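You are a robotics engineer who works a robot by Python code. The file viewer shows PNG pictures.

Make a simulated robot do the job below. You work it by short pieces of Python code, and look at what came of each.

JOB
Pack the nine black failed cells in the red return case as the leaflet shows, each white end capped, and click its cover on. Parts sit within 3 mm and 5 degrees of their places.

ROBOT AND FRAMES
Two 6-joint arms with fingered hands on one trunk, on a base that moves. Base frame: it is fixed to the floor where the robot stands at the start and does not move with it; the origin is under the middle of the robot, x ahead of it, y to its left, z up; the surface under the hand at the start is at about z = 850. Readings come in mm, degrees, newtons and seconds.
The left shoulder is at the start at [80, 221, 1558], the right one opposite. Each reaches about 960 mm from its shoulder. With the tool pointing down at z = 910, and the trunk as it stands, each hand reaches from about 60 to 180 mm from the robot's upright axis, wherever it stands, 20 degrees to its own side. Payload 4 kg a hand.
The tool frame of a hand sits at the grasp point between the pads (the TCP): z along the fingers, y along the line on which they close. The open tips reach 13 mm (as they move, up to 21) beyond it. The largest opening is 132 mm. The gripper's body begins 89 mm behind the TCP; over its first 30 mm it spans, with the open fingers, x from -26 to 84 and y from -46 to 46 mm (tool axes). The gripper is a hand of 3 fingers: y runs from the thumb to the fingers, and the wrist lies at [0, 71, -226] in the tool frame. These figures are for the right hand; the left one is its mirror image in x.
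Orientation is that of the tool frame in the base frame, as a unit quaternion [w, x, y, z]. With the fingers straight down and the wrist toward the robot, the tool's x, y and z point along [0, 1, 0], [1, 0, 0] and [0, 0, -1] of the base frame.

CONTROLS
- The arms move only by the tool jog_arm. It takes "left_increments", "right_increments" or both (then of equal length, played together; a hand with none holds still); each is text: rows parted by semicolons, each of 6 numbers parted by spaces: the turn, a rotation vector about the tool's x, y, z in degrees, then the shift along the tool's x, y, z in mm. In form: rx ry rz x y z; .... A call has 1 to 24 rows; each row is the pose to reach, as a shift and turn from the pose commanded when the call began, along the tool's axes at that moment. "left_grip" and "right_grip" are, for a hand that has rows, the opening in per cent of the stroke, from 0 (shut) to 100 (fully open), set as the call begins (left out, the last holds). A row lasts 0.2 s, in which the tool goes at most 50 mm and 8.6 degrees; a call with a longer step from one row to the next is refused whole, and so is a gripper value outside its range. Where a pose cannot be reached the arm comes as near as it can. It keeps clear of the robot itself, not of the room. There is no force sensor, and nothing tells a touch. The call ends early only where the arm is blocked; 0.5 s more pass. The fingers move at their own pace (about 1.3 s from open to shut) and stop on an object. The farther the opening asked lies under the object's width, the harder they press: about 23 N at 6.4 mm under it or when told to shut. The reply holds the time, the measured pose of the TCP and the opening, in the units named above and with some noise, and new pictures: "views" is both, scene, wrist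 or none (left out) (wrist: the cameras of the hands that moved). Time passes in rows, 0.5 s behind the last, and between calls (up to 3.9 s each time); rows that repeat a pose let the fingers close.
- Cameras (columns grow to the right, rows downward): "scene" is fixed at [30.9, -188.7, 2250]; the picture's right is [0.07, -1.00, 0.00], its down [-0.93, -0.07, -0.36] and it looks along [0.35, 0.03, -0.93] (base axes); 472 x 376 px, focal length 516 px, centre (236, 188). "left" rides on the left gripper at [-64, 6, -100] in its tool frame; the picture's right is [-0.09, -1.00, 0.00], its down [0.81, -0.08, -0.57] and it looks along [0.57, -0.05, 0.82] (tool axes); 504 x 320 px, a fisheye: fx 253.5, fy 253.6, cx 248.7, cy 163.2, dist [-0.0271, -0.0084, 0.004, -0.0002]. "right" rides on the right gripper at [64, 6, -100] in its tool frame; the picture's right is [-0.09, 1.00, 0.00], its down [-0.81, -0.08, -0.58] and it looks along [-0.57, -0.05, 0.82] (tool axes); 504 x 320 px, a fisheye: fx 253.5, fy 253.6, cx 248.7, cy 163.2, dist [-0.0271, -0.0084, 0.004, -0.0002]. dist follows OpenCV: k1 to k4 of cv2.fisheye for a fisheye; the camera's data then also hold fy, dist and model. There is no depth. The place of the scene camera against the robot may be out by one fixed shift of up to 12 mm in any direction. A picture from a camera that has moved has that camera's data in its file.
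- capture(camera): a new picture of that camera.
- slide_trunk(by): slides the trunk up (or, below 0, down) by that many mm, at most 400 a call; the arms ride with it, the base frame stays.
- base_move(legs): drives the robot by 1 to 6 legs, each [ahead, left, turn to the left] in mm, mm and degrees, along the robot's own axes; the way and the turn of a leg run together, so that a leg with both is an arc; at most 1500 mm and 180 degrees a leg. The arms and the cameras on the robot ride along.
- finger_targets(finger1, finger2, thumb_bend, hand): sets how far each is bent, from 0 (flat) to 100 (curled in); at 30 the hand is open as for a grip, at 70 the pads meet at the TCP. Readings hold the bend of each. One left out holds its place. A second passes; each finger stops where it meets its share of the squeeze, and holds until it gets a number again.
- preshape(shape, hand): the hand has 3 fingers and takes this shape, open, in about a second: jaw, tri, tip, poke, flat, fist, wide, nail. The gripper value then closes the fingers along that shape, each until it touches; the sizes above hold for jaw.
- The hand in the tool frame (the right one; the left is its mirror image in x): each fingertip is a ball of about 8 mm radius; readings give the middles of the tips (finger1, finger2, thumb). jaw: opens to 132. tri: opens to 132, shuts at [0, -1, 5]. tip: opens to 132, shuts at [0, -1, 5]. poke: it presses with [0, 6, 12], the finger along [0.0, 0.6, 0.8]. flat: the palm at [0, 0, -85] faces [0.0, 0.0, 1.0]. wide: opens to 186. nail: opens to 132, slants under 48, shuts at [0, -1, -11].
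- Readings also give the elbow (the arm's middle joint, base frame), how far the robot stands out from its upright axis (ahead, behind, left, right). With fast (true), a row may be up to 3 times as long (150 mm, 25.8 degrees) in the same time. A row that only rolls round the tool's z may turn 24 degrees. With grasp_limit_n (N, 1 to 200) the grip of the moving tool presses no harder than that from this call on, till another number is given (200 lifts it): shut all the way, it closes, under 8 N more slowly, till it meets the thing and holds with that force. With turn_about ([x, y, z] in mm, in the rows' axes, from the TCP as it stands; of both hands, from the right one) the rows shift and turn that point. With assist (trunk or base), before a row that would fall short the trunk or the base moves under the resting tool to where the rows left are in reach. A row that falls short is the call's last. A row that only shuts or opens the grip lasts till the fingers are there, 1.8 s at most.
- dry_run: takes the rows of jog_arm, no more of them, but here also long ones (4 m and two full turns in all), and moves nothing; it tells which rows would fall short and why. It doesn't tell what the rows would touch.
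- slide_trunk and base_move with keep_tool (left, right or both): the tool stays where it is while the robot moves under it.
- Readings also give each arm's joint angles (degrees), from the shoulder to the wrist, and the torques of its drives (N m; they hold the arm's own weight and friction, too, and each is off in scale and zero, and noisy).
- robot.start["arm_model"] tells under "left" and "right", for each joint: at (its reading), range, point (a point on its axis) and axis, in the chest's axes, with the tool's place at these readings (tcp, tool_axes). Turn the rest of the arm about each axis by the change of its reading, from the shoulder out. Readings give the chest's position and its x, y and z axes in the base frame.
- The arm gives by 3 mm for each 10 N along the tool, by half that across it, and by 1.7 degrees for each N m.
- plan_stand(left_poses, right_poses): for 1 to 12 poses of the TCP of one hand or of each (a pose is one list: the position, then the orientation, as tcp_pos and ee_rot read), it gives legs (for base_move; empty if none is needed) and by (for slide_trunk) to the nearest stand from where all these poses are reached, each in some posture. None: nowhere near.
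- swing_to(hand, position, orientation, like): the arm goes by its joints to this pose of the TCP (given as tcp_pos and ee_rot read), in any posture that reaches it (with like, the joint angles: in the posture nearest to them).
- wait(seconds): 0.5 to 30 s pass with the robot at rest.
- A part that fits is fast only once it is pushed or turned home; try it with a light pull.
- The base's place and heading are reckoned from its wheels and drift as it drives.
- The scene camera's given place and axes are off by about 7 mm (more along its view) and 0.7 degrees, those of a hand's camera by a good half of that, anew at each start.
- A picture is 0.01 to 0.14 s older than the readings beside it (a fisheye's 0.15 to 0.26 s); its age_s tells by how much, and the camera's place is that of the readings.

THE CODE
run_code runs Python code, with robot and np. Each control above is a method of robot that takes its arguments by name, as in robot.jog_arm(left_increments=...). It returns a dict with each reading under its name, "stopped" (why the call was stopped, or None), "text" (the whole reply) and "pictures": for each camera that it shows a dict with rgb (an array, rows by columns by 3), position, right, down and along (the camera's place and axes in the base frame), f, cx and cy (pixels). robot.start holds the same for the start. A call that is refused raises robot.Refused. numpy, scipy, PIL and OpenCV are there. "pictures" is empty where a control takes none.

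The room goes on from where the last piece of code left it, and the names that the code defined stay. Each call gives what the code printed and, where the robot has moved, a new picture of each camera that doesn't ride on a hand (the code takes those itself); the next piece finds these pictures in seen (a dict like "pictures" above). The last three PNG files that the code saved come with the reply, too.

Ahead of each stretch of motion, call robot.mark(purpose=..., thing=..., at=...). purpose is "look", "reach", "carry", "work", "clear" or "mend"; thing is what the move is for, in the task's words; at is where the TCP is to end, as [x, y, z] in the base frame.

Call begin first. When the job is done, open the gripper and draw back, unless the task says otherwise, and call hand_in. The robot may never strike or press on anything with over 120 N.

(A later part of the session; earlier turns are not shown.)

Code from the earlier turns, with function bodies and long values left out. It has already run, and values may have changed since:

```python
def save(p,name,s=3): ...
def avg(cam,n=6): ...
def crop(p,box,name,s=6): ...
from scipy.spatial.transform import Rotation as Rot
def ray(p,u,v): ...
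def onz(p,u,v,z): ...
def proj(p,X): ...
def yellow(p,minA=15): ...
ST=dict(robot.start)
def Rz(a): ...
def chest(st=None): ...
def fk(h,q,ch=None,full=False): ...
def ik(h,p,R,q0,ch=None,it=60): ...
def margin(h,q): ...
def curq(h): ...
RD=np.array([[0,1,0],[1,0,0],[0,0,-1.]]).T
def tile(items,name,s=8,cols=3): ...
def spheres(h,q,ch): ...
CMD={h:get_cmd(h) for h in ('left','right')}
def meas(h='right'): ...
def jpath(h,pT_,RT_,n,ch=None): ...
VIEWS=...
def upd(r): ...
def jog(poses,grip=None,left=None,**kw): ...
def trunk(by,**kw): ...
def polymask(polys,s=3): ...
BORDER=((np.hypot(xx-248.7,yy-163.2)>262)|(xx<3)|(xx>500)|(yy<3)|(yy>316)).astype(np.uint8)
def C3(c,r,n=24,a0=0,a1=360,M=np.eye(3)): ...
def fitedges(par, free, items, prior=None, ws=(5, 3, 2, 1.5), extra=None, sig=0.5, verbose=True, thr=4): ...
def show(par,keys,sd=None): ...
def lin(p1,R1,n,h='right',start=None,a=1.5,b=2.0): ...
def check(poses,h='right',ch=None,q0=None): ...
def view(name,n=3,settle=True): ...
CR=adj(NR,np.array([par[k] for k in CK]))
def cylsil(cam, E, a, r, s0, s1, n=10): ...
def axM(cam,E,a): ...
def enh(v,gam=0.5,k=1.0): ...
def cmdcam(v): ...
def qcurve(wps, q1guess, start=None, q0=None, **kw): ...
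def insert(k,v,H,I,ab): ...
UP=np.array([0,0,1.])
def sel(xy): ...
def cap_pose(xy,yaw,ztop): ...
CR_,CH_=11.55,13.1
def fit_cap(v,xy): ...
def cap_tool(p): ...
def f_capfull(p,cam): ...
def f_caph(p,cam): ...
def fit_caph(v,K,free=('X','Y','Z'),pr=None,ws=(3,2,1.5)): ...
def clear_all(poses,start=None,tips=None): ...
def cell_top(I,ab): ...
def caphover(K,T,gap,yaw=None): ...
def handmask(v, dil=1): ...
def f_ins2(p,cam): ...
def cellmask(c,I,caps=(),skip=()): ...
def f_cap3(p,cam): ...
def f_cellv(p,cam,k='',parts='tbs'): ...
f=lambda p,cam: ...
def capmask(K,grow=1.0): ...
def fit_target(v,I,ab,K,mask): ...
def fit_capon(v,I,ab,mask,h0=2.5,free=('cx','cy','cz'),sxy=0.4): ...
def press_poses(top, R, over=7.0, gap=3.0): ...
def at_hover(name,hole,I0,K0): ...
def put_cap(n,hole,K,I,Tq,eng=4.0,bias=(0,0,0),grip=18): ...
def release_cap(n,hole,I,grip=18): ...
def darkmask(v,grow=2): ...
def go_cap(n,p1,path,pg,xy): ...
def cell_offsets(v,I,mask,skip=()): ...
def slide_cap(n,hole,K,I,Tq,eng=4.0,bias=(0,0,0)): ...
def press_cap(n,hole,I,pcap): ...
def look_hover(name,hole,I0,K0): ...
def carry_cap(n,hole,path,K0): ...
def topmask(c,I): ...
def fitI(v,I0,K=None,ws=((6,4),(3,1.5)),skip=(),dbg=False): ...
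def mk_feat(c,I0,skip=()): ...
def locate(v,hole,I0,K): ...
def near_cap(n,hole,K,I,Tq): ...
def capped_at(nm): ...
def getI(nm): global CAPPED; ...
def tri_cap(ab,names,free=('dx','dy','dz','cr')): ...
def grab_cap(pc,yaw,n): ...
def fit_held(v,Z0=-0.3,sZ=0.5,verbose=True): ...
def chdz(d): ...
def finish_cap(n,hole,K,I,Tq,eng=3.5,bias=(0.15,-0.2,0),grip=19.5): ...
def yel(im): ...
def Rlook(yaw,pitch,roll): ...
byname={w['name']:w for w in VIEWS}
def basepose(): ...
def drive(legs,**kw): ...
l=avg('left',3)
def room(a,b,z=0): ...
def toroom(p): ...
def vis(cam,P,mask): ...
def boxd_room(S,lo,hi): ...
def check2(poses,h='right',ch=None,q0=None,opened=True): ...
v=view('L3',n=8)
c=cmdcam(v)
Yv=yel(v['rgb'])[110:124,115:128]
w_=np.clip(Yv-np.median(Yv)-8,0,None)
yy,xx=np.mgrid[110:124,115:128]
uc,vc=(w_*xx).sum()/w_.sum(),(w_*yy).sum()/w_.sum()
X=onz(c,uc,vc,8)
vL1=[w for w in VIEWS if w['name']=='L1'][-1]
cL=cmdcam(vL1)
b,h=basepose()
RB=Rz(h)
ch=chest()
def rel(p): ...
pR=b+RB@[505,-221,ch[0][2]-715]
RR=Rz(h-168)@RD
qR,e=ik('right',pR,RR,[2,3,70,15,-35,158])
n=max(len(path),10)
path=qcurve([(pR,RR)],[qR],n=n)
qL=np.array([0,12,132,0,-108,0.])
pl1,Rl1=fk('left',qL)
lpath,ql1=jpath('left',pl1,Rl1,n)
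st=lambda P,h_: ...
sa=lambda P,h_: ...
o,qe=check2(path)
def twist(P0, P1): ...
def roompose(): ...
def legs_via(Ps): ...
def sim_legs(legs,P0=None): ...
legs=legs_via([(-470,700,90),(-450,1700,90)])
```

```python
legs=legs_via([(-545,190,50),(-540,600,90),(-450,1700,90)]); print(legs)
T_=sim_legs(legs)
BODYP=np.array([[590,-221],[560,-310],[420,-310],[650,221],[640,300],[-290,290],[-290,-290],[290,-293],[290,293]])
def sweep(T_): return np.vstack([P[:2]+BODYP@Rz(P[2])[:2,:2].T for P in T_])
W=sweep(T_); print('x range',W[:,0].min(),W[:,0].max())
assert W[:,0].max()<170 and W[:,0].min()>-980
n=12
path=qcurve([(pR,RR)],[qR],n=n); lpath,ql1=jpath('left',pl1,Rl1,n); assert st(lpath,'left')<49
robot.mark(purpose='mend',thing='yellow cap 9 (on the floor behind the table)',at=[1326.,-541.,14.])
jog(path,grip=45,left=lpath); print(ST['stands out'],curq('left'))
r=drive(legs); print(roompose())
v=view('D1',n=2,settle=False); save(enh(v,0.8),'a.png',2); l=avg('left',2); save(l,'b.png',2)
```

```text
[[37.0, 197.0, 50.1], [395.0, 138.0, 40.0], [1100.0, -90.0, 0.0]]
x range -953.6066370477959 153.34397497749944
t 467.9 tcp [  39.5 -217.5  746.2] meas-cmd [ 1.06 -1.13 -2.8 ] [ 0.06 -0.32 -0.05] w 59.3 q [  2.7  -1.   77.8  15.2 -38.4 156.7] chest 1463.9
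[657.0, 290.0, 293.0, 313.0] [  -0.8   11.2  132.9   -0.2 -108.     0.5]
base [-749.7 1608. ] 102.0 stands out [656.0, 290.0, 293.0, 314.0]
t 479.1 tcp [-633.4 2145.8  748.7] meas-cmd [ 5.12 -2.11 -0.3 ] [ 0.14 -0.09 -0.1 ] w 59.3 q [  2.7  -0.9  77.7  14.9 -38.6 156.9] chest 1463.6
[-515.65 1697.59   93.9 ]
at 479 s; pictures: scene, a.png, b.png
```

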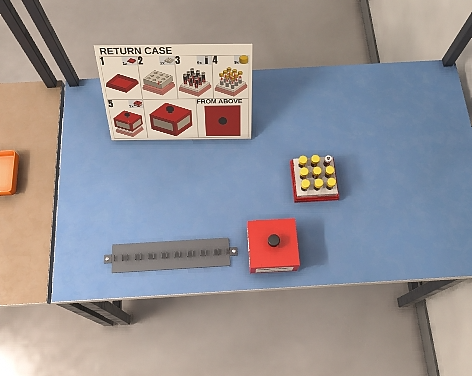

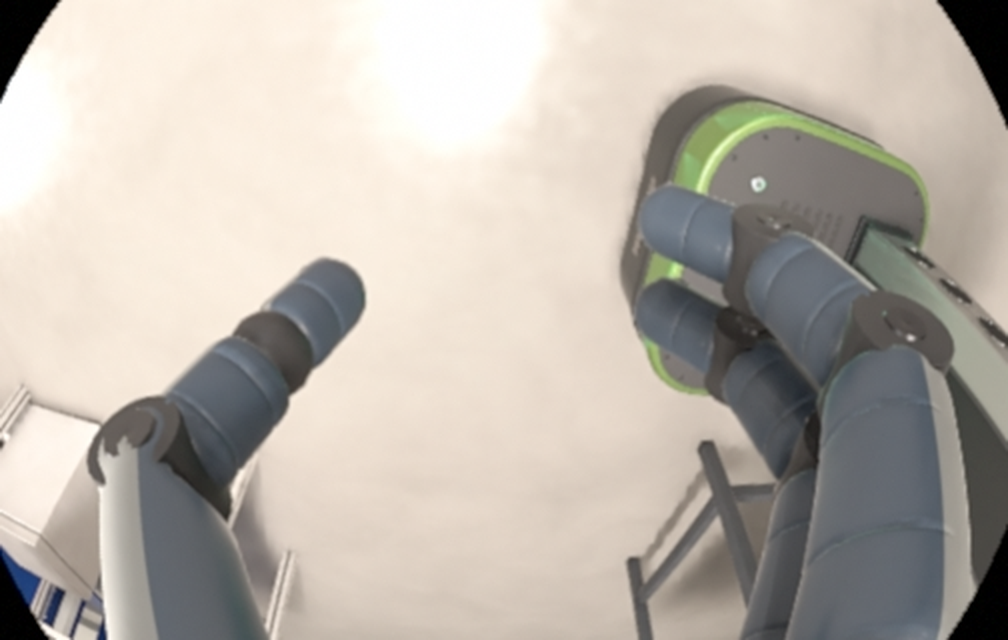

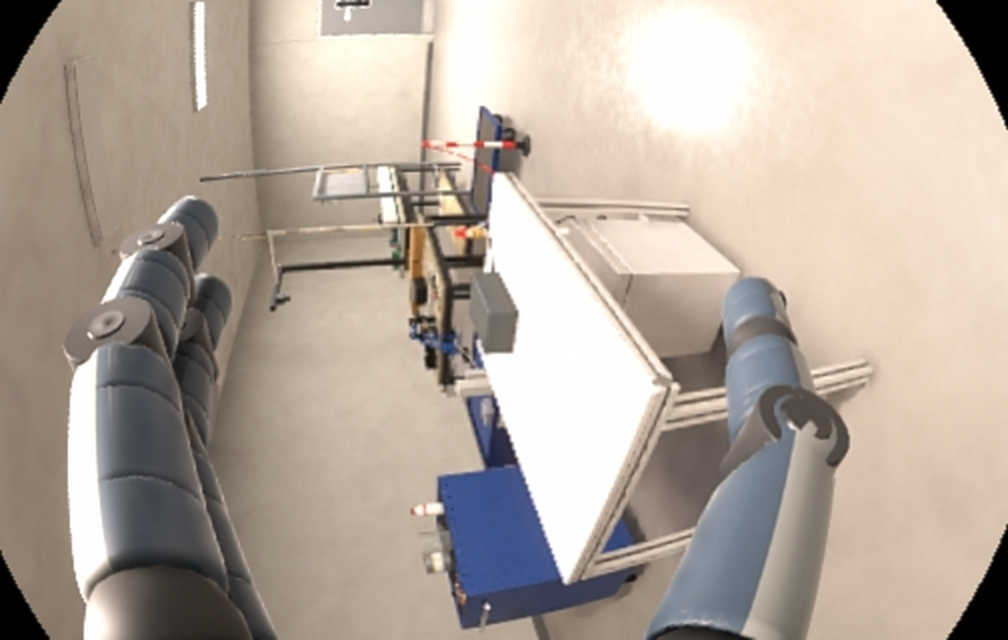

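```python
c=cmdcam(v)
for nm,(u,v_),z in [('white leg near',(868,372),0),('white leg far',(688,208),0),('white top near',(668,383),850),('white top far',(505,175),850),('white top left',(568,582),850),('barrier',(522,145),0)]:
    print(nm,toroom(onz(l,u/2,v_/2,z)).round())
for nm,(u,v_) in [('bench foot',(706,443)),('bench foot2',(632,560)),('white foot',(25,388)),('white foot 2',(290,552)),('base front',(622,270)),('base corner',(700,88))]:
    X=onz(c,u/2,v_/2,0); b,h=basepose(); print(nm,toroom(X).round(),(Rz(h).T@(X-b)).round())
```

```text
white leg near [-1378.  2720.     0.]
white leg far [-1435.  3764.     0.]
white top near [-1179.  2628.   850.]
white top far [-1256.  3574.   850.]
white top left [-1884.  2614.   850.]
barrier [-1974.  6006.     0.]
bench foot [-1146.  1483.     0.] [-171.  643.    0.]
bench foot2 [-1801.  1437.     0.] [-172. 1300.    0.]
white foot [-1457.  3744.     0.] [2105.  800.    0.]
white foot 2 [-2034.  2680.     0.] [1083. 1448.    0.]
base front [-691. 1900.   -0.] [214. 161.  -0.]
base corner [-311. 1866.    0.] [ 155. -215.    0.]
at 479 s; pictures: none, as the robot has not moved
```

```python
def legs_from(P0,Ps):
    P=[np.array(P0,float)]+[np.array(p,float) for p in Ps]; return [twist(a_,b_) for a_,b_ in zip(P[:-1],P[1:])]
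legs=legs_from((-455,1690,91),[(50,2180,0),(1080,2180,0),(1600,1680,-90),(1580,900,-90)]); print(legs)
r=drive(legs); print(roompose())
v=view('D2',n=3,settle=False); save(enh(v,0.8),'a.png',2); l=avg('left',2); save(l,'b.png',2)
```

```text
[[783.0, -19.0, -91.0], [1030.0, 0.0, 0.0], [801.0, 16.0, -90.0], [780.0, -20.0, 0.0]]
base [1363.6 1129.9] -81.5 stands out [656.0, 290.0, 294.0, 313.0]
t 499.0 tcp [1214.5  597.3  748.4] meas-cmd [-5.17 -0.48 -0.6 ] [-0.15  0.21 -0.35] w 59.3 q [  2.7  -0.9  77.7  14.9 -38.6 156.9] chest 1465.1
[1509.2   926.49  -89.6 ]
at 499 s; pictures: scene, a.png, b.png
```

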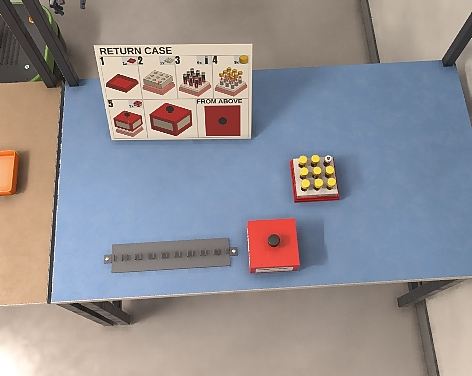

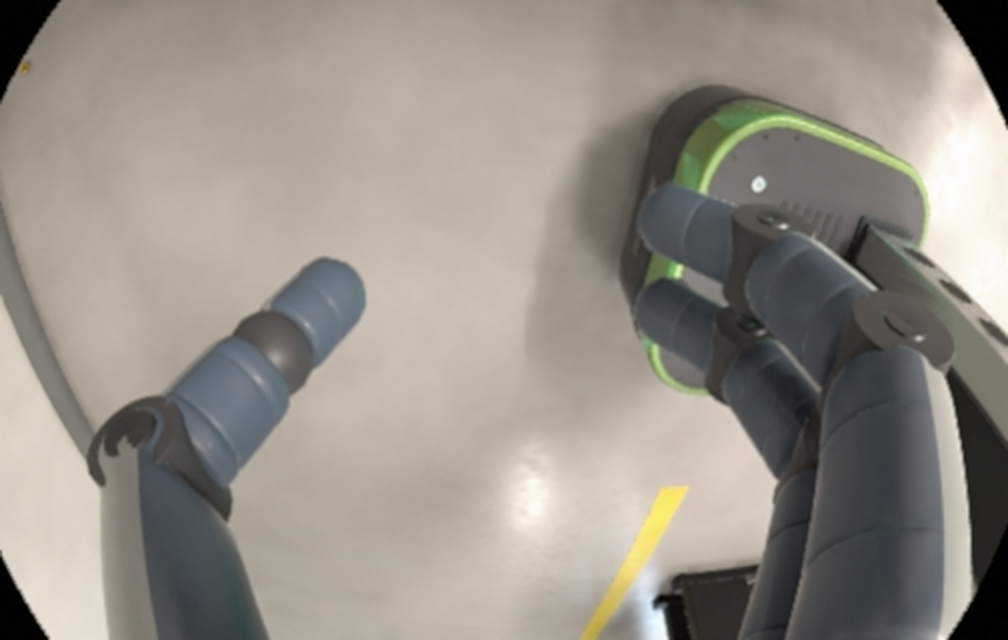

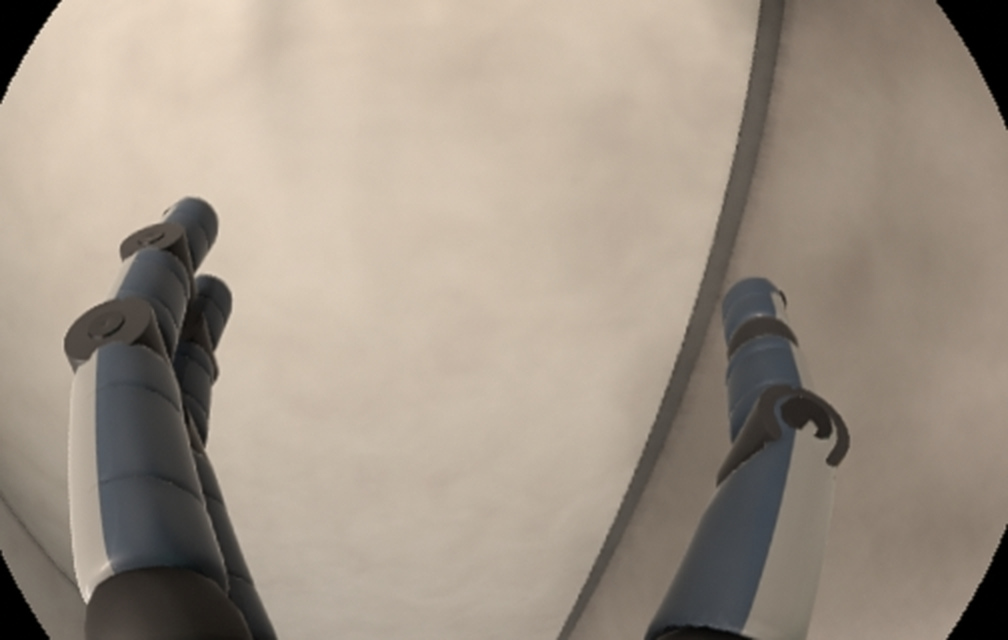

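```python
def sync():
    for h_ in CMD: CMD[h_]=meas(h_)
print('meas-cmd',meas('right')[0]-CMD['right'][0])
sync(); v['cmd']=CMD['right']; c=cmdcam(v)
b,h=basepose()
def rel(p): 
    b,h=basepose(); return Rz(h).T@(np.array(p)-b)
crop(v,(0,20,30,48),'a.png',25)
for nm,(u,v_),z in [('cap',(25,67.5),8),('line end',(675,487),0),('line far',(590,636),0),('wall a',(8,215),0),('wall b',(90,440),0)]:
    X=onz(c,u/2,v_/2,z); print(nm,toroom(X).round(),rel(X).round())
for u,v_ in [(783,5),(745,230),(690,410),(572,636)]:
    X=onz(l,u/2,v_/2,0); print('wall',toroom(X).round(),rel(X).round())
s=avg('scene',3); crop(s,(0,0,120,110),'b.png',8)
```

```text
meas-cmd [-5.17 -0.48 -0.6 ]
cap [1242. -651.    8.] [1575. -278.    8.]
line end [2338. 1075.    0.] [-142.  830.    0.]
line far [3634. 1168.    0.] [-227. 2126.    0.]
wall a [1621. -856.    0.] [1783.  100.    0.]
wall b [2496. -897.    0.] [1830.  974.    0.]
wall [1396. -919.    0.] [1844. -126.    0.]
wall [2219. -848.    0.] [1780.  697.    0.]
wall [3020. -778.    0.] [1715. 1499.    0.]
wall [5540. -723.    0.] [1677. 4019.    0.]
at 499 s; pictures: a.png, b.png
```

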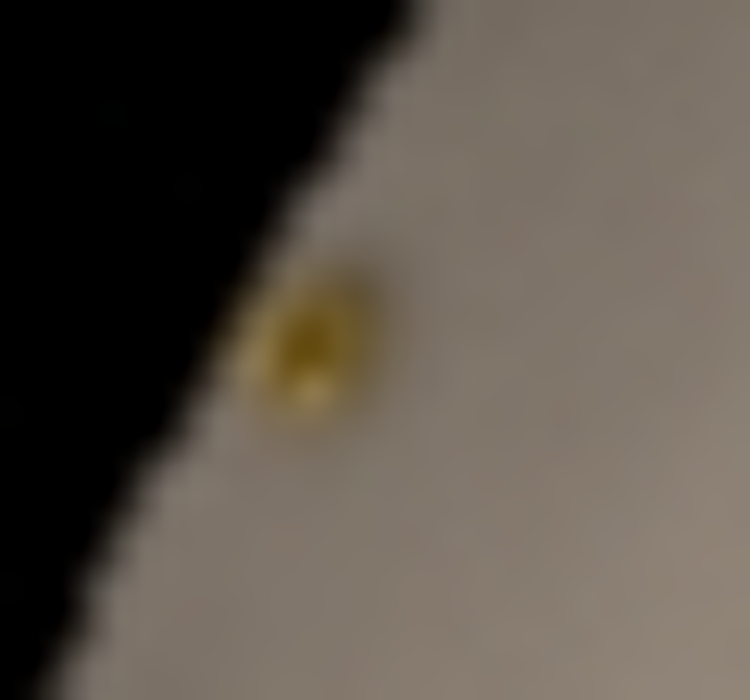

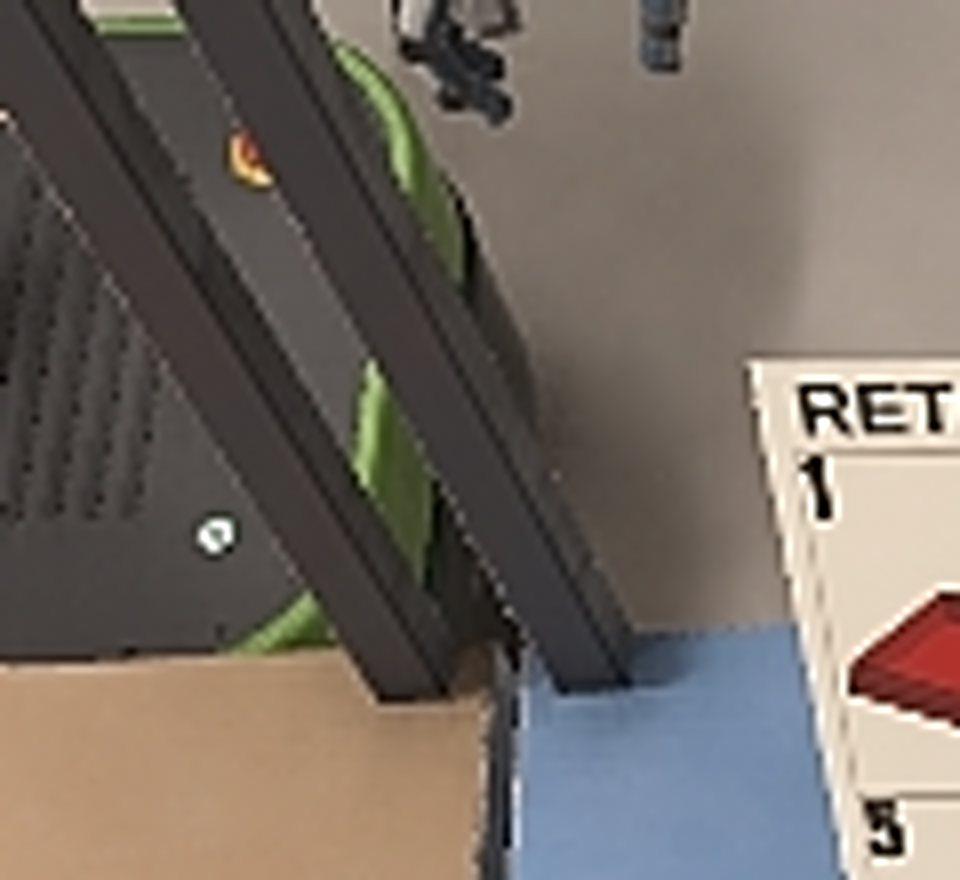

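```python
legs=legs_from((1553,887,-93.7),[(1465,-45,-90)]); print(legs)
r=drive(legs); print(roompose()); sync()
v=view('D3',n=6); save(enh(v,0.8),'a.png',2); c=cmdcam(v)
ys=yellow(v,8); print(ys)
for cen,st_ in ys:
    X=onz(c,*cen,8); print(rel(X).round())
if ys:
    u,v_=np.round(ys[0][0]).astype(int); crop(v,(u-15,v_-15,u+15,v_+15),'b.png',25)
```

```text
[[935.0, -58.0, 3.7]]
base [1464.9  212.3] -78.1 stands out [656.0, 290.0, 294.0, 313.0]
t 504.6 tcp [1353.7 -324.4  747.3] meas-cmd [ 6.05  3.81 -1.1 ] [ 0.25 -0.06  0.35] w 59.3 q [  2.7  -0.9  77.7  14.9 -38.6 156.9] chest 1463.3
[1480.2     3.78  -86.2 ]
[(array([208.5 ,   1.86]), array([206,   0,   6,   5,  28], dtype=int32)), (array([361.62, 310.96]), array([350, 301,  24,  19,  90], dtype=int32))]
[ 633. -282.    8.]
[-1011.  2118.     8.]
Traceback (most recent call last):
  File "code183", line 8, in <module>
    u,v_=np.round(ys[0][0]).astype(int); crop(v,(u-15,v_-15,u+15,v_+15),'b.png',25)
                                         ~~~~^^^^^^^^^^^^^^^^^^^^^^^^^^^^^^^^^^^^^^
  File "code2", line 14, in crop
    im=cv2.resize(im,None,fx=s,fy=s,interpolation=cv2.INTER_CUBIC)
cv2.error: OpenCV(4.12.0) /io/opencv/modules/imgproc/src/resize.cpp:4208: error: (-215:Assertion failed) !ssize.empty() in function 'resize'
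at 505 s; pictures: scene, a.png
```

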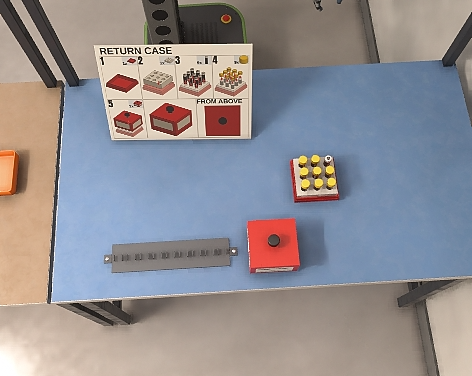

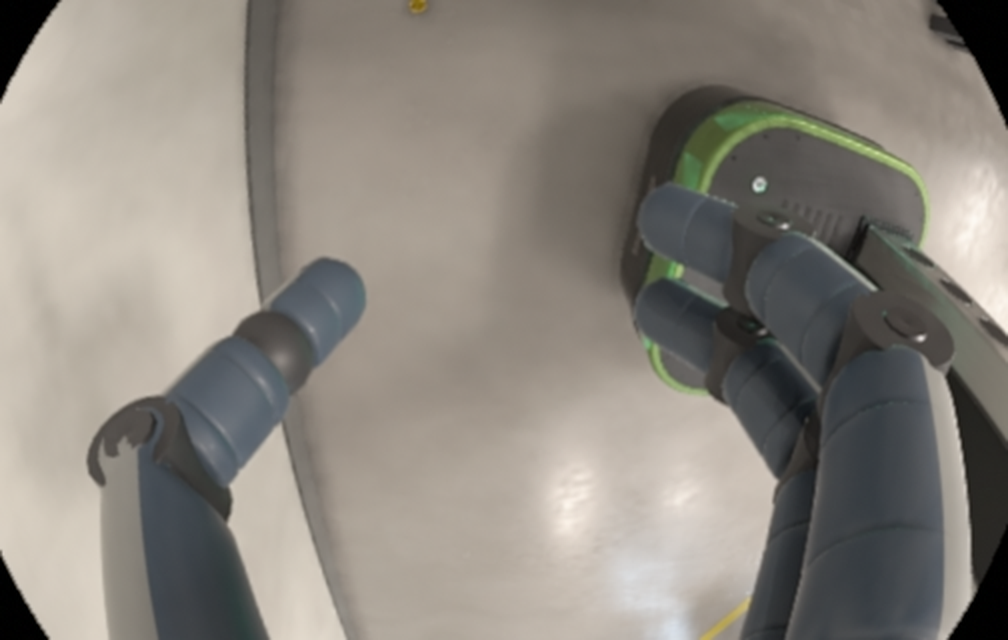

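```python
crop(v,(195,0,222,14),'b.png',40)
for u,v_ in [(279,5),(275,130),(284,290),(320,500),(358,636)]:
    print('wall',rel(onz(c,u/2,v_/2,0)).round())
print('table foot',rel(onz(c,933/2,25/2,0)).round())
s=avg('scene',6); crop(s,(130,0,370,60),'a.png',6)
tipsW=[CMD['right'][0]+CMD['right'][1]@np.array(t) for t in ST['right_fingertips']]
print('tips by odometry -> scene px',proj(s,np.array(tipsW)))
```

```text
wall [ 871. -284.    0.]
wall [875. -55.   0.]
wall [881. 282.   0.]
wall [ 891. 1029.    0.]
wall [ 910. 2354.    0.]
table foot [-377. -554.    0.]
tips by odometry -> scene px [[291.78   3.53]
 [289.34  -1.53]
 [309.93  -4.62]]
at 505 s; pictures: b.png, a.png
```

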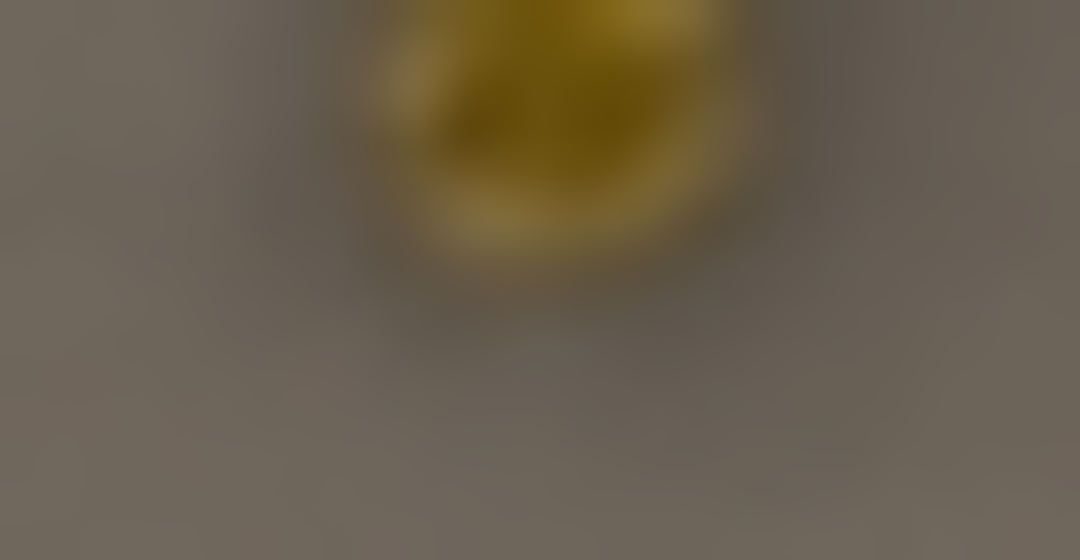

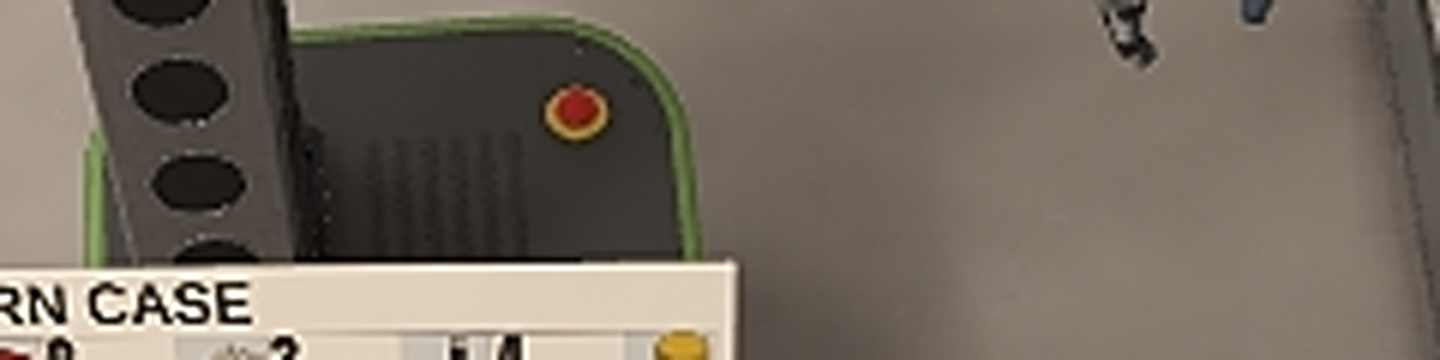

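```python
robot.mark(purpose='mend',thing='yellow cap 9 (on the floor, open side up)',at=[1326.,-541.,14.])
r=robot.preshape(shape='tip',hand='right'); upd(r); print(ST['right_fingertips'],ST['right_bend'],ST['right_grip_width'])
jog([CMD['right']],grip=24)
v=view('S1'); print(ST['right_fingertips'],ST['right_bend'],ST['right_grip_width'],ST['right_shape'])
save(enh(v,0.8),'a.png',3)
```

```text
[[12.9, 71.7, 5.8], [-12.4, 72.9, 4.6], [-0.8, -74.0, 3.4]] [31.0, 30.0, 30.0] 130.6
t 508.4 tcp [1351.6 -324.5  747.3] meas-cmd [-2.1 -0.1  0. ] [0. 0. 0.] w 31.1 q [  2.7  -0.8  77.6  14.9 -38.6 156.9] chest 1464.5
[[11.5, 23.8, 5.3], [-11.4, 24.6, 5.5], [0.0, -25.1, 4.3]] [61.0, 61.0, 60.0] 32.3 tip
at 509 s; pictures: scene, a.png
```

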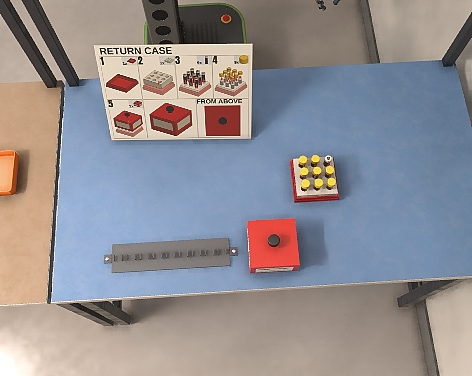

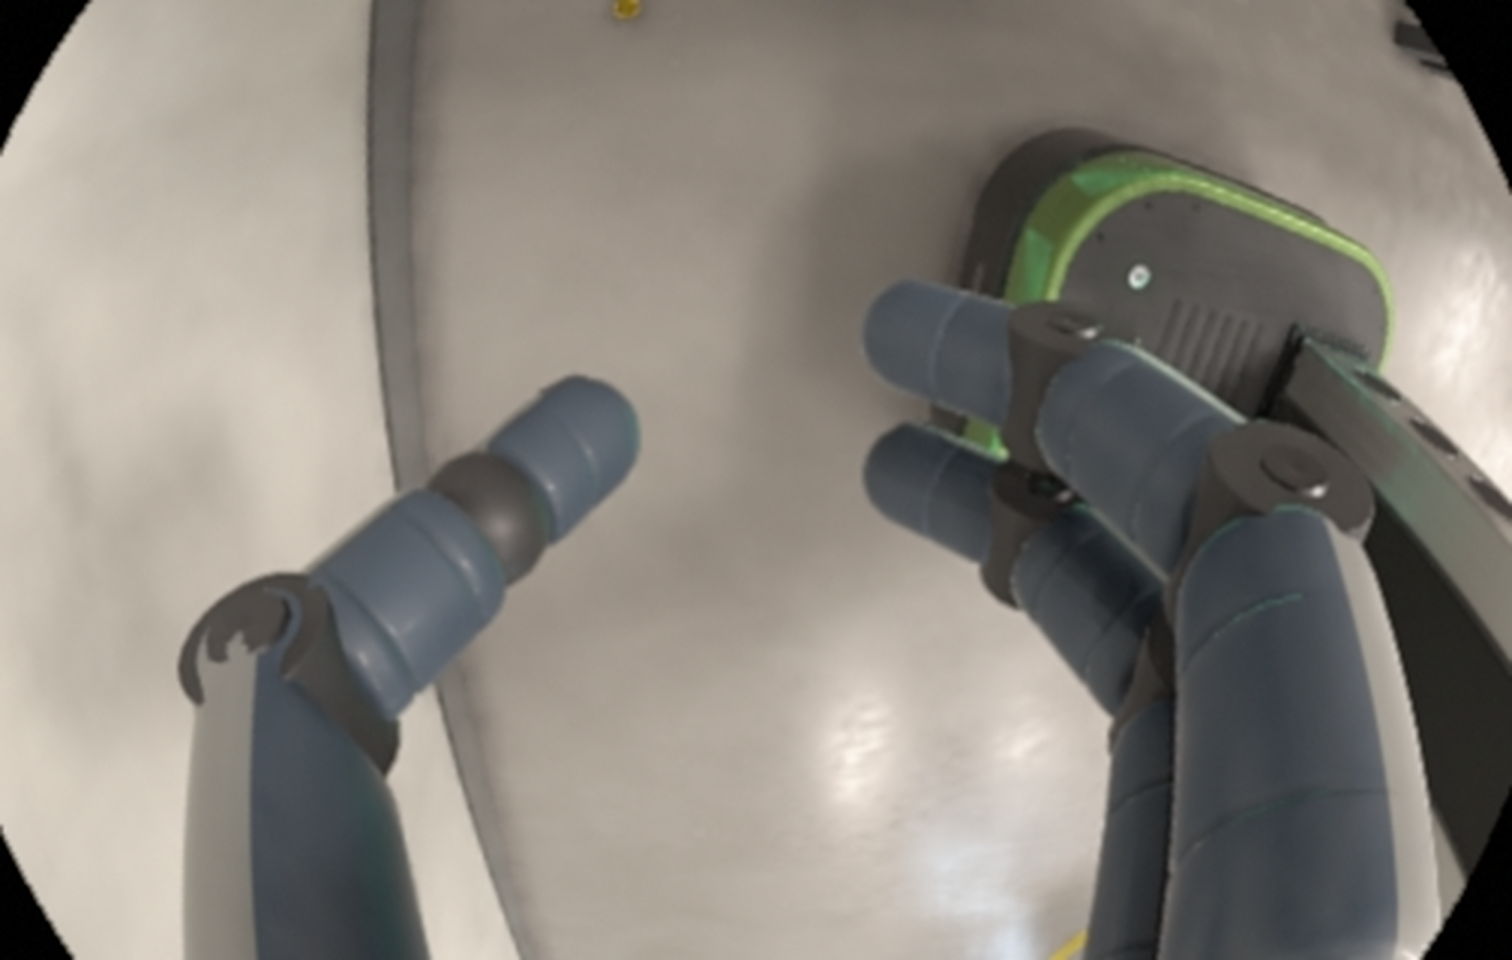

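```python
vL3=[w for w in VIEWS if w['name']=='L3'][-1]; cL3=cmdcam(vL3)
bL3=np.array([-492.4,-67.8,0]); o1=Rz(8).T@(cL3['position']-bL3); d1=Rz(8).T@ray(cL3,1485/3,843/3)
bt=room(1450,-97); Rt=Rz(8.1-90); o2=Rt.T@(s['position']-bt); d2=Rt.T@ray(s,130+576/6,108/6)
A=np.c_[d1,-d2]; t=np.linalg.lstsq(A,o2-o1,rcond=None)[0]; print('stop button (robot axes)',(o1+t[0]*d1).round(),(o2+t[1]*d2).round())
b,h=basepose(); c=cmdcam(v); Xc=onz(c,208.5,2.3,10); print('cap',rel(Xc))
ch0=chest()
for DZ in (-670,-690,-705):
    for yw in (-168,-175):
        R=Rz(h+yw)@RD
        out=[]
        for z in (60,13):
            q,e=ik('right',np.r_[Xc[:2],z],R,[8,25,35,20,-20,150],chdz(DZ)); S=spheres('right',q,chdz(DZ)); P=np.array([rel(x) for x in S[:,:3]])
            out.append((q.round().tolist(),round(e,1)))
        print(DZ,yw,out,'right extent',(P[:,1]-S[:,3]).min().round(),'ahead',(P[:,0]+S[:,3]).max().round())
    S=spheres('left',curq('left'),chdz(DZ)); k=np.argmin(S[:,2]-S[:,3]); print('left lowest',rel(S[k,:3]).round(),S[k,3])
print(ST['trunk travel left (down, up)'])
```

```text
stop button (robot axes) [148. 116. 287.] [156. 133. 302.]
cap [ 632.72 -280.42   10.  ]
-670 -168 [([9.0, 30.0, 31.0, 32.0, -26.0, 134.0], np.float64(0.0)), ([9.0, 40.0, 3.0, 54.0, -9.0, 110.0], np.float64(38.7))] right extent -380.0 ahead 667.0
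-670 -175 [([8.0, 29.0, 32.0, 21.0, -23.0, 150.0], np.float64(0.0)), ([8.0, 26.0, 31.0, 15.0, -18.0, 156.0], np.float64(29.7))] right extent -377.0 ahead 669.0
left lowest [182. 223. 434.] 70.0
-690 -168 [([9.0, 26.0, 41.0, 26.0, -32.0, 141.0], np.float64(0.0)), ([9.0, 41.0, 3.0, 54.0, -12.0, 110.0], np.float64(19.1))] right extent -376.0 ahead 681.0
-690 -175 [([8.0, 25.0, 43.0, 17.0, -29.0, 155.0], np.float64(0.0)), ([8.0, 41.0, 3.0, 50.0, -7.0, 121.0], np.float64(14.6))] right extent -375.0 ahead 683.0
left lowest [182. 223. 414.] 70.0
-705 -168 [([9.0, 24.0, 47.0, 23.0, -35.0, 144.0], np.float64(0.0)), ([9.0, 35.0, 17.0, 43.0, -20.0, 122.0], np.float64(0.0))] right extent -370.0 ahead 693.0
-705 -175 [([8.0, 23.0, 48.0, 15.0, -33.0, 157.0], np.float64(0.0)), ([8.0, 33.0, 22.0, 29.0, -18.0, 143.0], np.float64(0.0))] right extent -371.0 ahead 694.0
left lowest [182. 223. 399.] 70.0
[-717.0, 123.0]
at 509 s; pictures: none, as the robot has not moved
```

```python
r=drive([[75,-20,0]]); sync()
r=robot.preshape(shape='jaw',hand='right'); upd(r)
v=view('D4',n=3,settle=False); c=cmdcam(v)
b,h=basepose(); print('cap',rel(Xc))
YF=h-170; RF=Rz(YF)@RD; DZ=-680
pF=np.r_[Xc[:2],75.]-RF@np.array([0,-12,0])
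path=lin(pF-[0,0,DZ],RF,4)
o,qe=check(path); print(o[:,3:5].round(1).T,qe,ik('right',np.r_[pF[:2],12],RF,qe,chdz(DZ)) if False else '')
ch0=chest(); print(ik('right',np.r_[pF[:2],12],RF,qe,chdz(DZ)))
jog(path,grip=22)
trunk(-340)
v=view('F1',n=4); c=cmdcam(v); save(enh(v,0.8),'a.png',2)
ys=yellow(v,20); print(ys,[rel(onz(c,*y[0],10)).round() for y in ys])
for u,v_ in []: pass
print(ST['stands out'],ST['left_elbow'],ST['left_tcp_pos'])
```

```text
base [1464.1  138.7] -78.2 stands out [655.0, 290.0, 294.0, 313.0]
t 510.9 tcp [1350.3 -403.   747.5] meas-cmd [-1.66 -5.19  0.2 ] [ 0.   -0.    0.21] w 32.4 q [  2.7  -0.9  77.7  14.9 -38.6 156.9] chest 1463.9
cap [ 561.32 -263.48   10.  ]
[[15.6 17.9 19.4 19.9]
 [ 0.   0.   0.   0. ]] [  8.07   6.56  70.15  17.95 -39.58 152.14] 
(array([  8.07,  12.24,  50.92,  25.68, -26.95, 142.96]), np.float64(0.004133990807278177))
t 514.2 tcp [1315.6 -453.7  755.2] meas-cmd [-0.92 -0.2   0.2 ] [0.09 0.13 0.35] w 28.9 q [  8.4   5.8  71.4  18.2 -40.1 151.6] chest 1463.6
t 518.9 tcp [1315.4 -453.   415.8] meas-cmd [-1.12  0.5   0.8 ] [0.09 0.13 0.35] w 28.1 q [  8.4   5.9  71.4  18.2 -40.2 151.7] chest 1123.6
[(array([240.07,  32.98]), array([236,  29,  11,  11,  56], dtype=int32))] [array([ 566., -266.,   10.])]
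[656.0, 290.0, 293.0, 358.0] [1719.2, -3.1, 763.4] [1803.5, -430.3, 897.2]
at 519 s; pictures: scene, a.png
```

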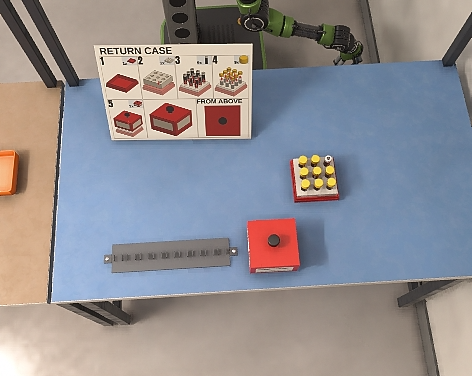

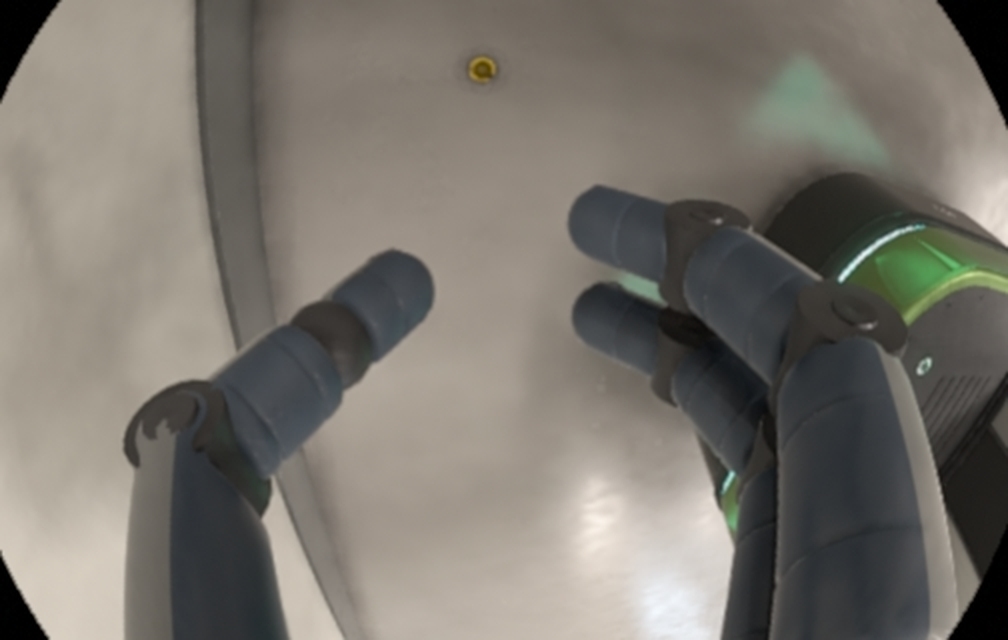

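```python
trunk(-340)
v=view('F2',n=6); c=cmdcam(v); save(enh(v,0.8),'a.png',2)
ys=yellow(v,60); print(ys,[rel(onz(c,*y[0],10)).round() for y in ys])
u,v_=np.round(ys[0][0]).astype(int); crop(enh(v,0.7),(u-35,v_-35,u+35,v_+35),'b.png',12)
```

```text
t 524.1 tcp [1314.7 -452.6   75.3] meas-cmd [-1.82  0.9   0.3 ] [0.09 0.13 0.35] w 28.1 q [  8.4   6.   70.7  18.3 -39.7 151.5] chest 784.5
[(array([225.81,  91.93]), array([208,  73,  38,  39, 927], dtype=int32))] [array([ 565., -264.,   10.])]
at 525 s; pictures: scene, a.png, b.png
```

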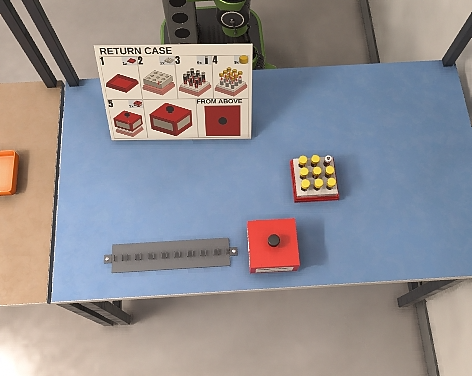

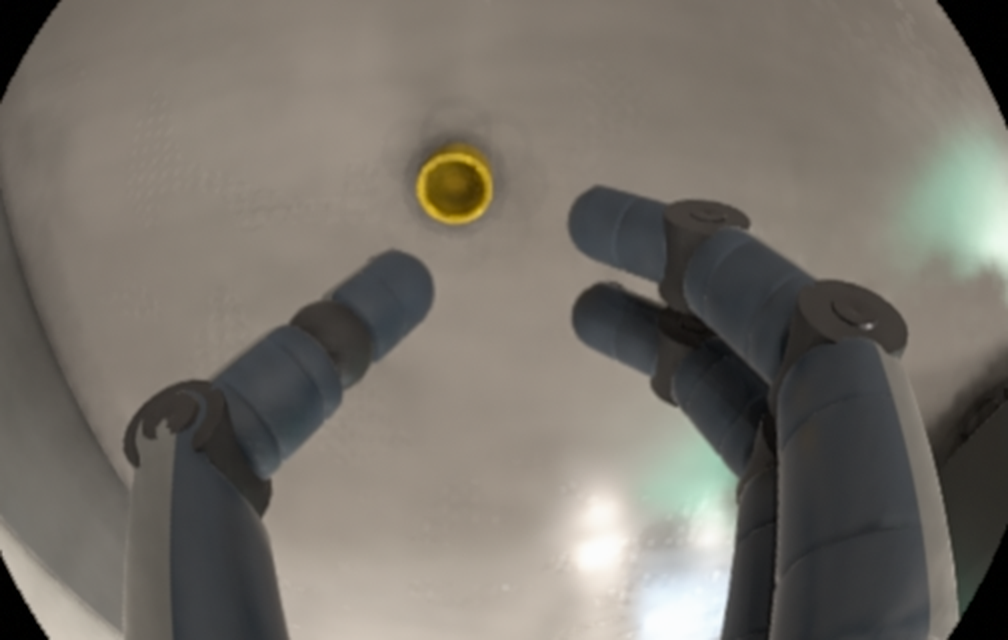

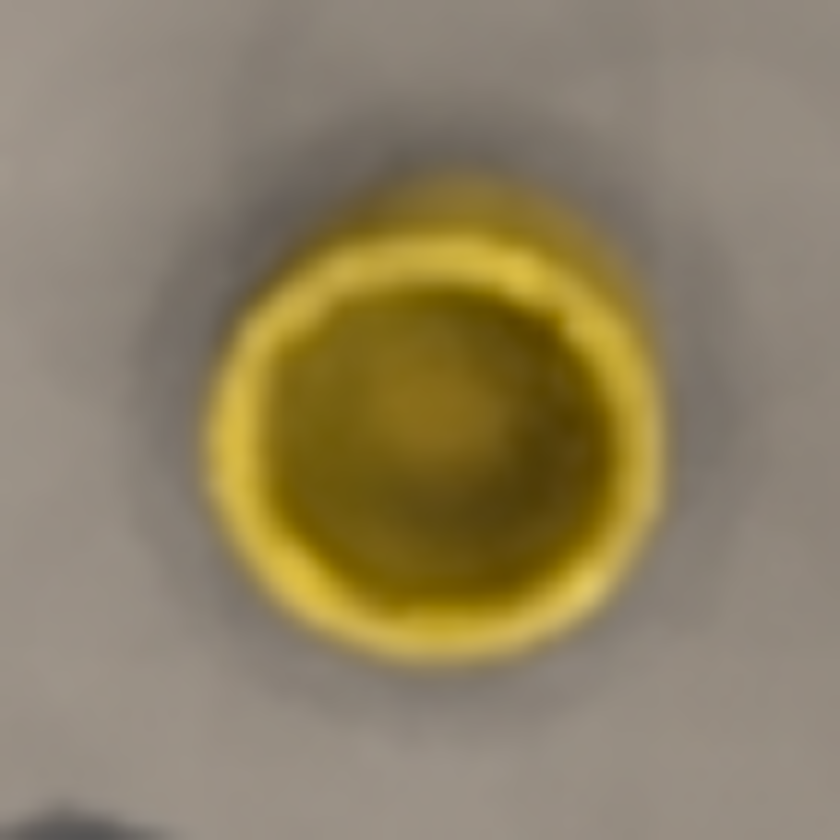

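```python
def f_cup(p,cam):
    E=np.array([p['cx'],p['cy'],p['cz']]); M=axM(cam,E,UP)
    return [C3(E,p['cr'],20,100,260,M),C3(E,p['ri'],32)]+cylsil(cam,E,UP,p['cr'],-1,-9,3)+[C3(E-[0,0,p['ch']-0.6],p['cr']-0.4,12,-60,60,M)]
def fit_cup(v,X0,z0,sz=1.5,free=('cx','cy','cz','ri'),mask=None):
    c=cmdcam(v); p=dict(cx=X0[0],cy=X0[1],cz=z0,cr=CR_,ri=9.2,ch=CH_)
    p,inf,sd=fitedges(p,list(free),[(v['rgb'],BORDER if mask is None else mask,lambda p:c,f_cup)],{'cz':(z0,sz)},ws=(2,1.5,1.2),thr=6); show(p,free,sd); return p,inf
X0=onz(c,226.3,94.3,15.5)
pcup,inf=fit_cup(v,X0,15.5)
Xr=np.array([pcup['cx'],pcup['cy'],pcup['cz']])
pp_=Xr-RF@np.array([0,-11.5,0])+[0,0,24]
robot.mark(purpose='mend',thing='yellow cap 9 (on the floor, open side up)',at=[float(x) for x in pp_-[0,0,26]])
jog(lin(pp_,RF,3),grip=5)
v=view('F3',n=6); c=cmdcam(v); print(v['tips'].tolist(),v['w'],ST['right_bend'])
tile([(v,(170,50,310,190),[proj(c,np.vstack([f[0] for f in f_cup(pcup,c)]))])],'b.png',8,1)
```

```text
edges [(66, 0.16)]
cx 1319.83(0.29), cy -467.41(0.07), cz 18.24(0.71), ri 9.34(0.08)
t 525.8 tcp [1314.3 -456.5   42.1] meas-cmd [-1.25  0.23 -0.14] [0.09 0.13 0.35] w 9.9 q [  8.5   9.   61.   21.6 -33.4 147.4] chest 784.5
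[[11.6, 9.6, 4.3], [-11.9, 10.1, 4.9], [0.3, -9.2, 2.8]] 5.4 [70.0, 69.0, 69.0]
at 526 s; pictures: scene, b.png
```

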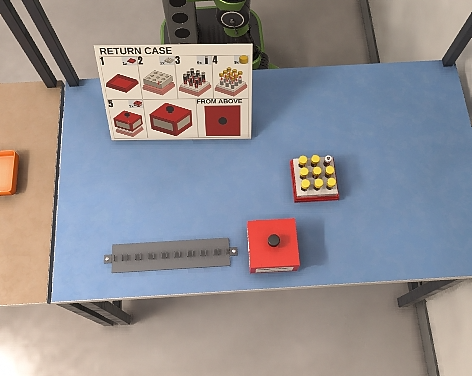

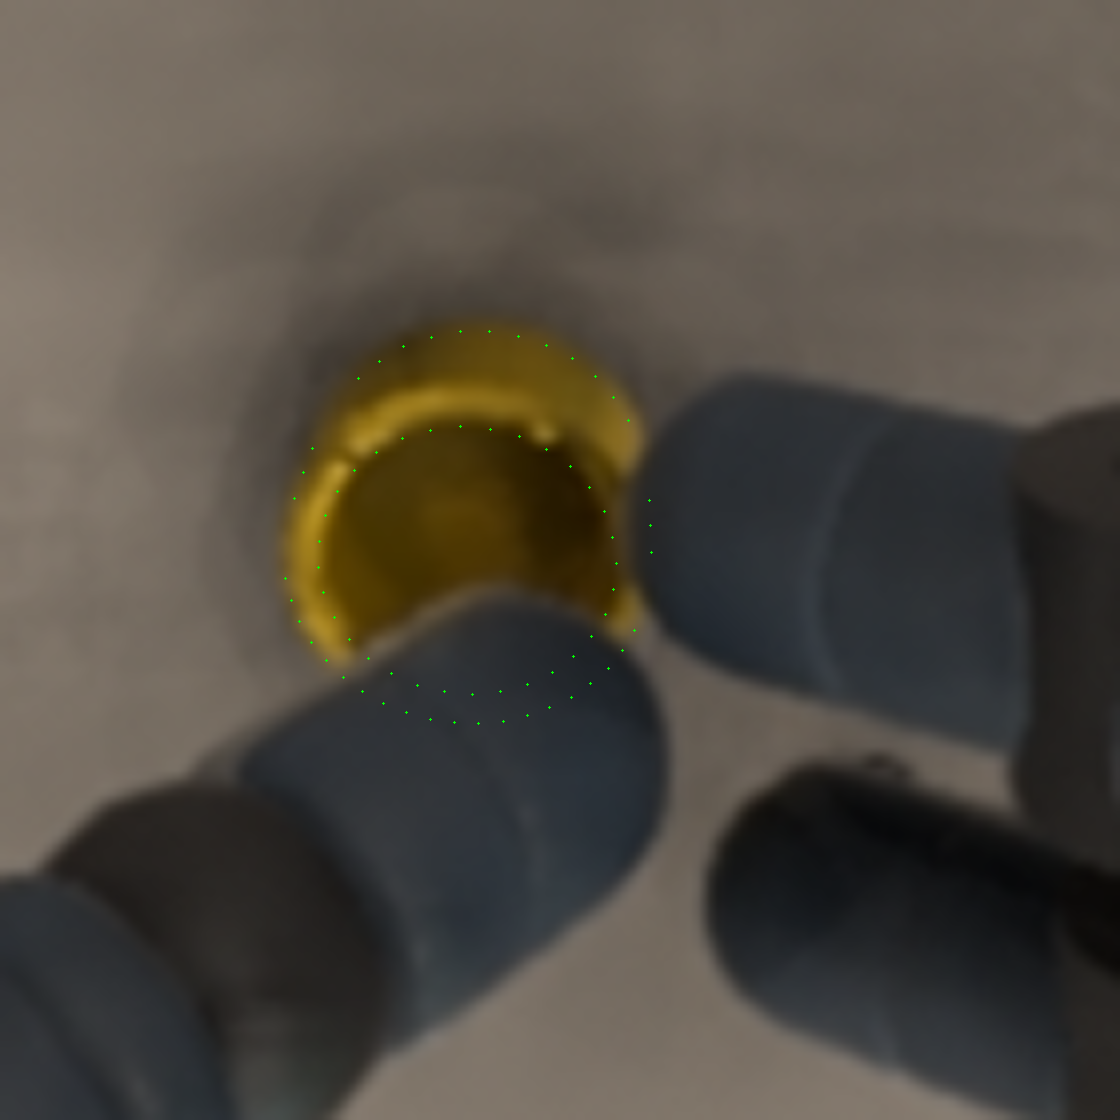

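```python
vF2=[w for w in VIEWS if w['name']=='F2'][-1]; cF2=cmdcam(vF2)
m3=np.maximum(BORDER,polymask([[((x/8+170)*3,(y/8+50)*3) for x,y in P] for P in [[(0,860),(200,740),(340,650),(490,565),(600,600),(690,740),(660,900),(400,1120),(0,1120)],[(610,520),(660,410),(740,350),(1120,400),(1120,800),(700,690),(620,610)]]]))
p,inf,sd=fitedges(pcup,['cx','cy','cz'],[(vF2['rgb'],BORDER,lambda p:cF2,f_cup),(v['rgb'],m3,lambda p:c,f_cup)],{},ws=(2,1.5,1.2),thr=5); show(p,['cx','cy','cz'],sd)
p3,inf3,sd=fitedges(p,['cx','cy','cz'],[(v['rgb'],m3,lambda p:c,f_cup)],{'cz':(p['cz'],0.7)},ws=(1.5,1.2),thr=5); show(p3,['cx','cy','cz'],sd)
def f_ball(k,a0,a1):
    def f(p,cam):
        B=np.array([p['x'+k],p['y'+k],p['z'+k]]); d=B-cam['position']; L=np.linalg.norm(d); d/=L
        e1=cam['right']-d*(cam['right']@d); e1/=np.linalg.norm(e1); e2=np.cross(d,e1); r=p['r']
        return [C3(B-d*r*r/L,r*np.sqrt(1-(r/L)**2),24,a0,a1,np.c_[e1,e2,d])]
    return f
t=dict(xt=0,yt=-9.5,zt=3.5,r=8.0)
t,inft,sd=fitedges(t,['xt','yt','zt','r'],[(v['rgb'],BORDER,lambda p:CR,f_ball('t',-95,50))],{'xt':(0,0.3),'zt':(3.5,1)},ws=(3,2,1.5),thr=4); show(t,['xt','yt','zt','r'],sd)
f1=dict(x1=12,y1=9.8,z1=5,r=8.0)
f1,inf1,sd=fitedges(f1,['x1','y1','z1','r'],[(v['rgb'],BORDER,lambda p:CR,f_ball('1',110,250))],{'x1':(12,0.3),'z1':(5,1)},ws=(3,2,1.5),thr=4); show(f1,['x1','y1','z1','r'],sd)
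print('cap in tool',CMD['right'][1].T@(np.array([p3['cx'],p3['cy'],p3['cz']])-CMD['right'][0]),CR['position'])
tile([(enh(v,0.7),(170,50,310,190),[inf3[0]['U'][inf3[0]['ok']],inft[0]['U'],inf1[0]['U']])],'b.png',8,1)
```

```text
edges [(66, 0.23), (32, 0.49)]
cx 1319.64(0.22), cy -467.35(0.06), cz 18.42(0.54)
edges [(35, 0.32)]
cx 1319.10(0.24), cy -467.41(0.10), cz 18.52(0.59)
edges [(14, 0.31)]
xt -0.12(0.29), yt -8.13(0.42), zt 2.69(0.89), r 8.12(0.56)
edges [(16, 0.19)]
x1 11.80(0.27), y1 5.44(0.53), z1 4.00(0.74), r 5.61(0.52)
cap in tool [  0.67 -11.23  23.73] [ 54.37   3.47 -90.1 ]
at 526 s; pictures: b.png
```

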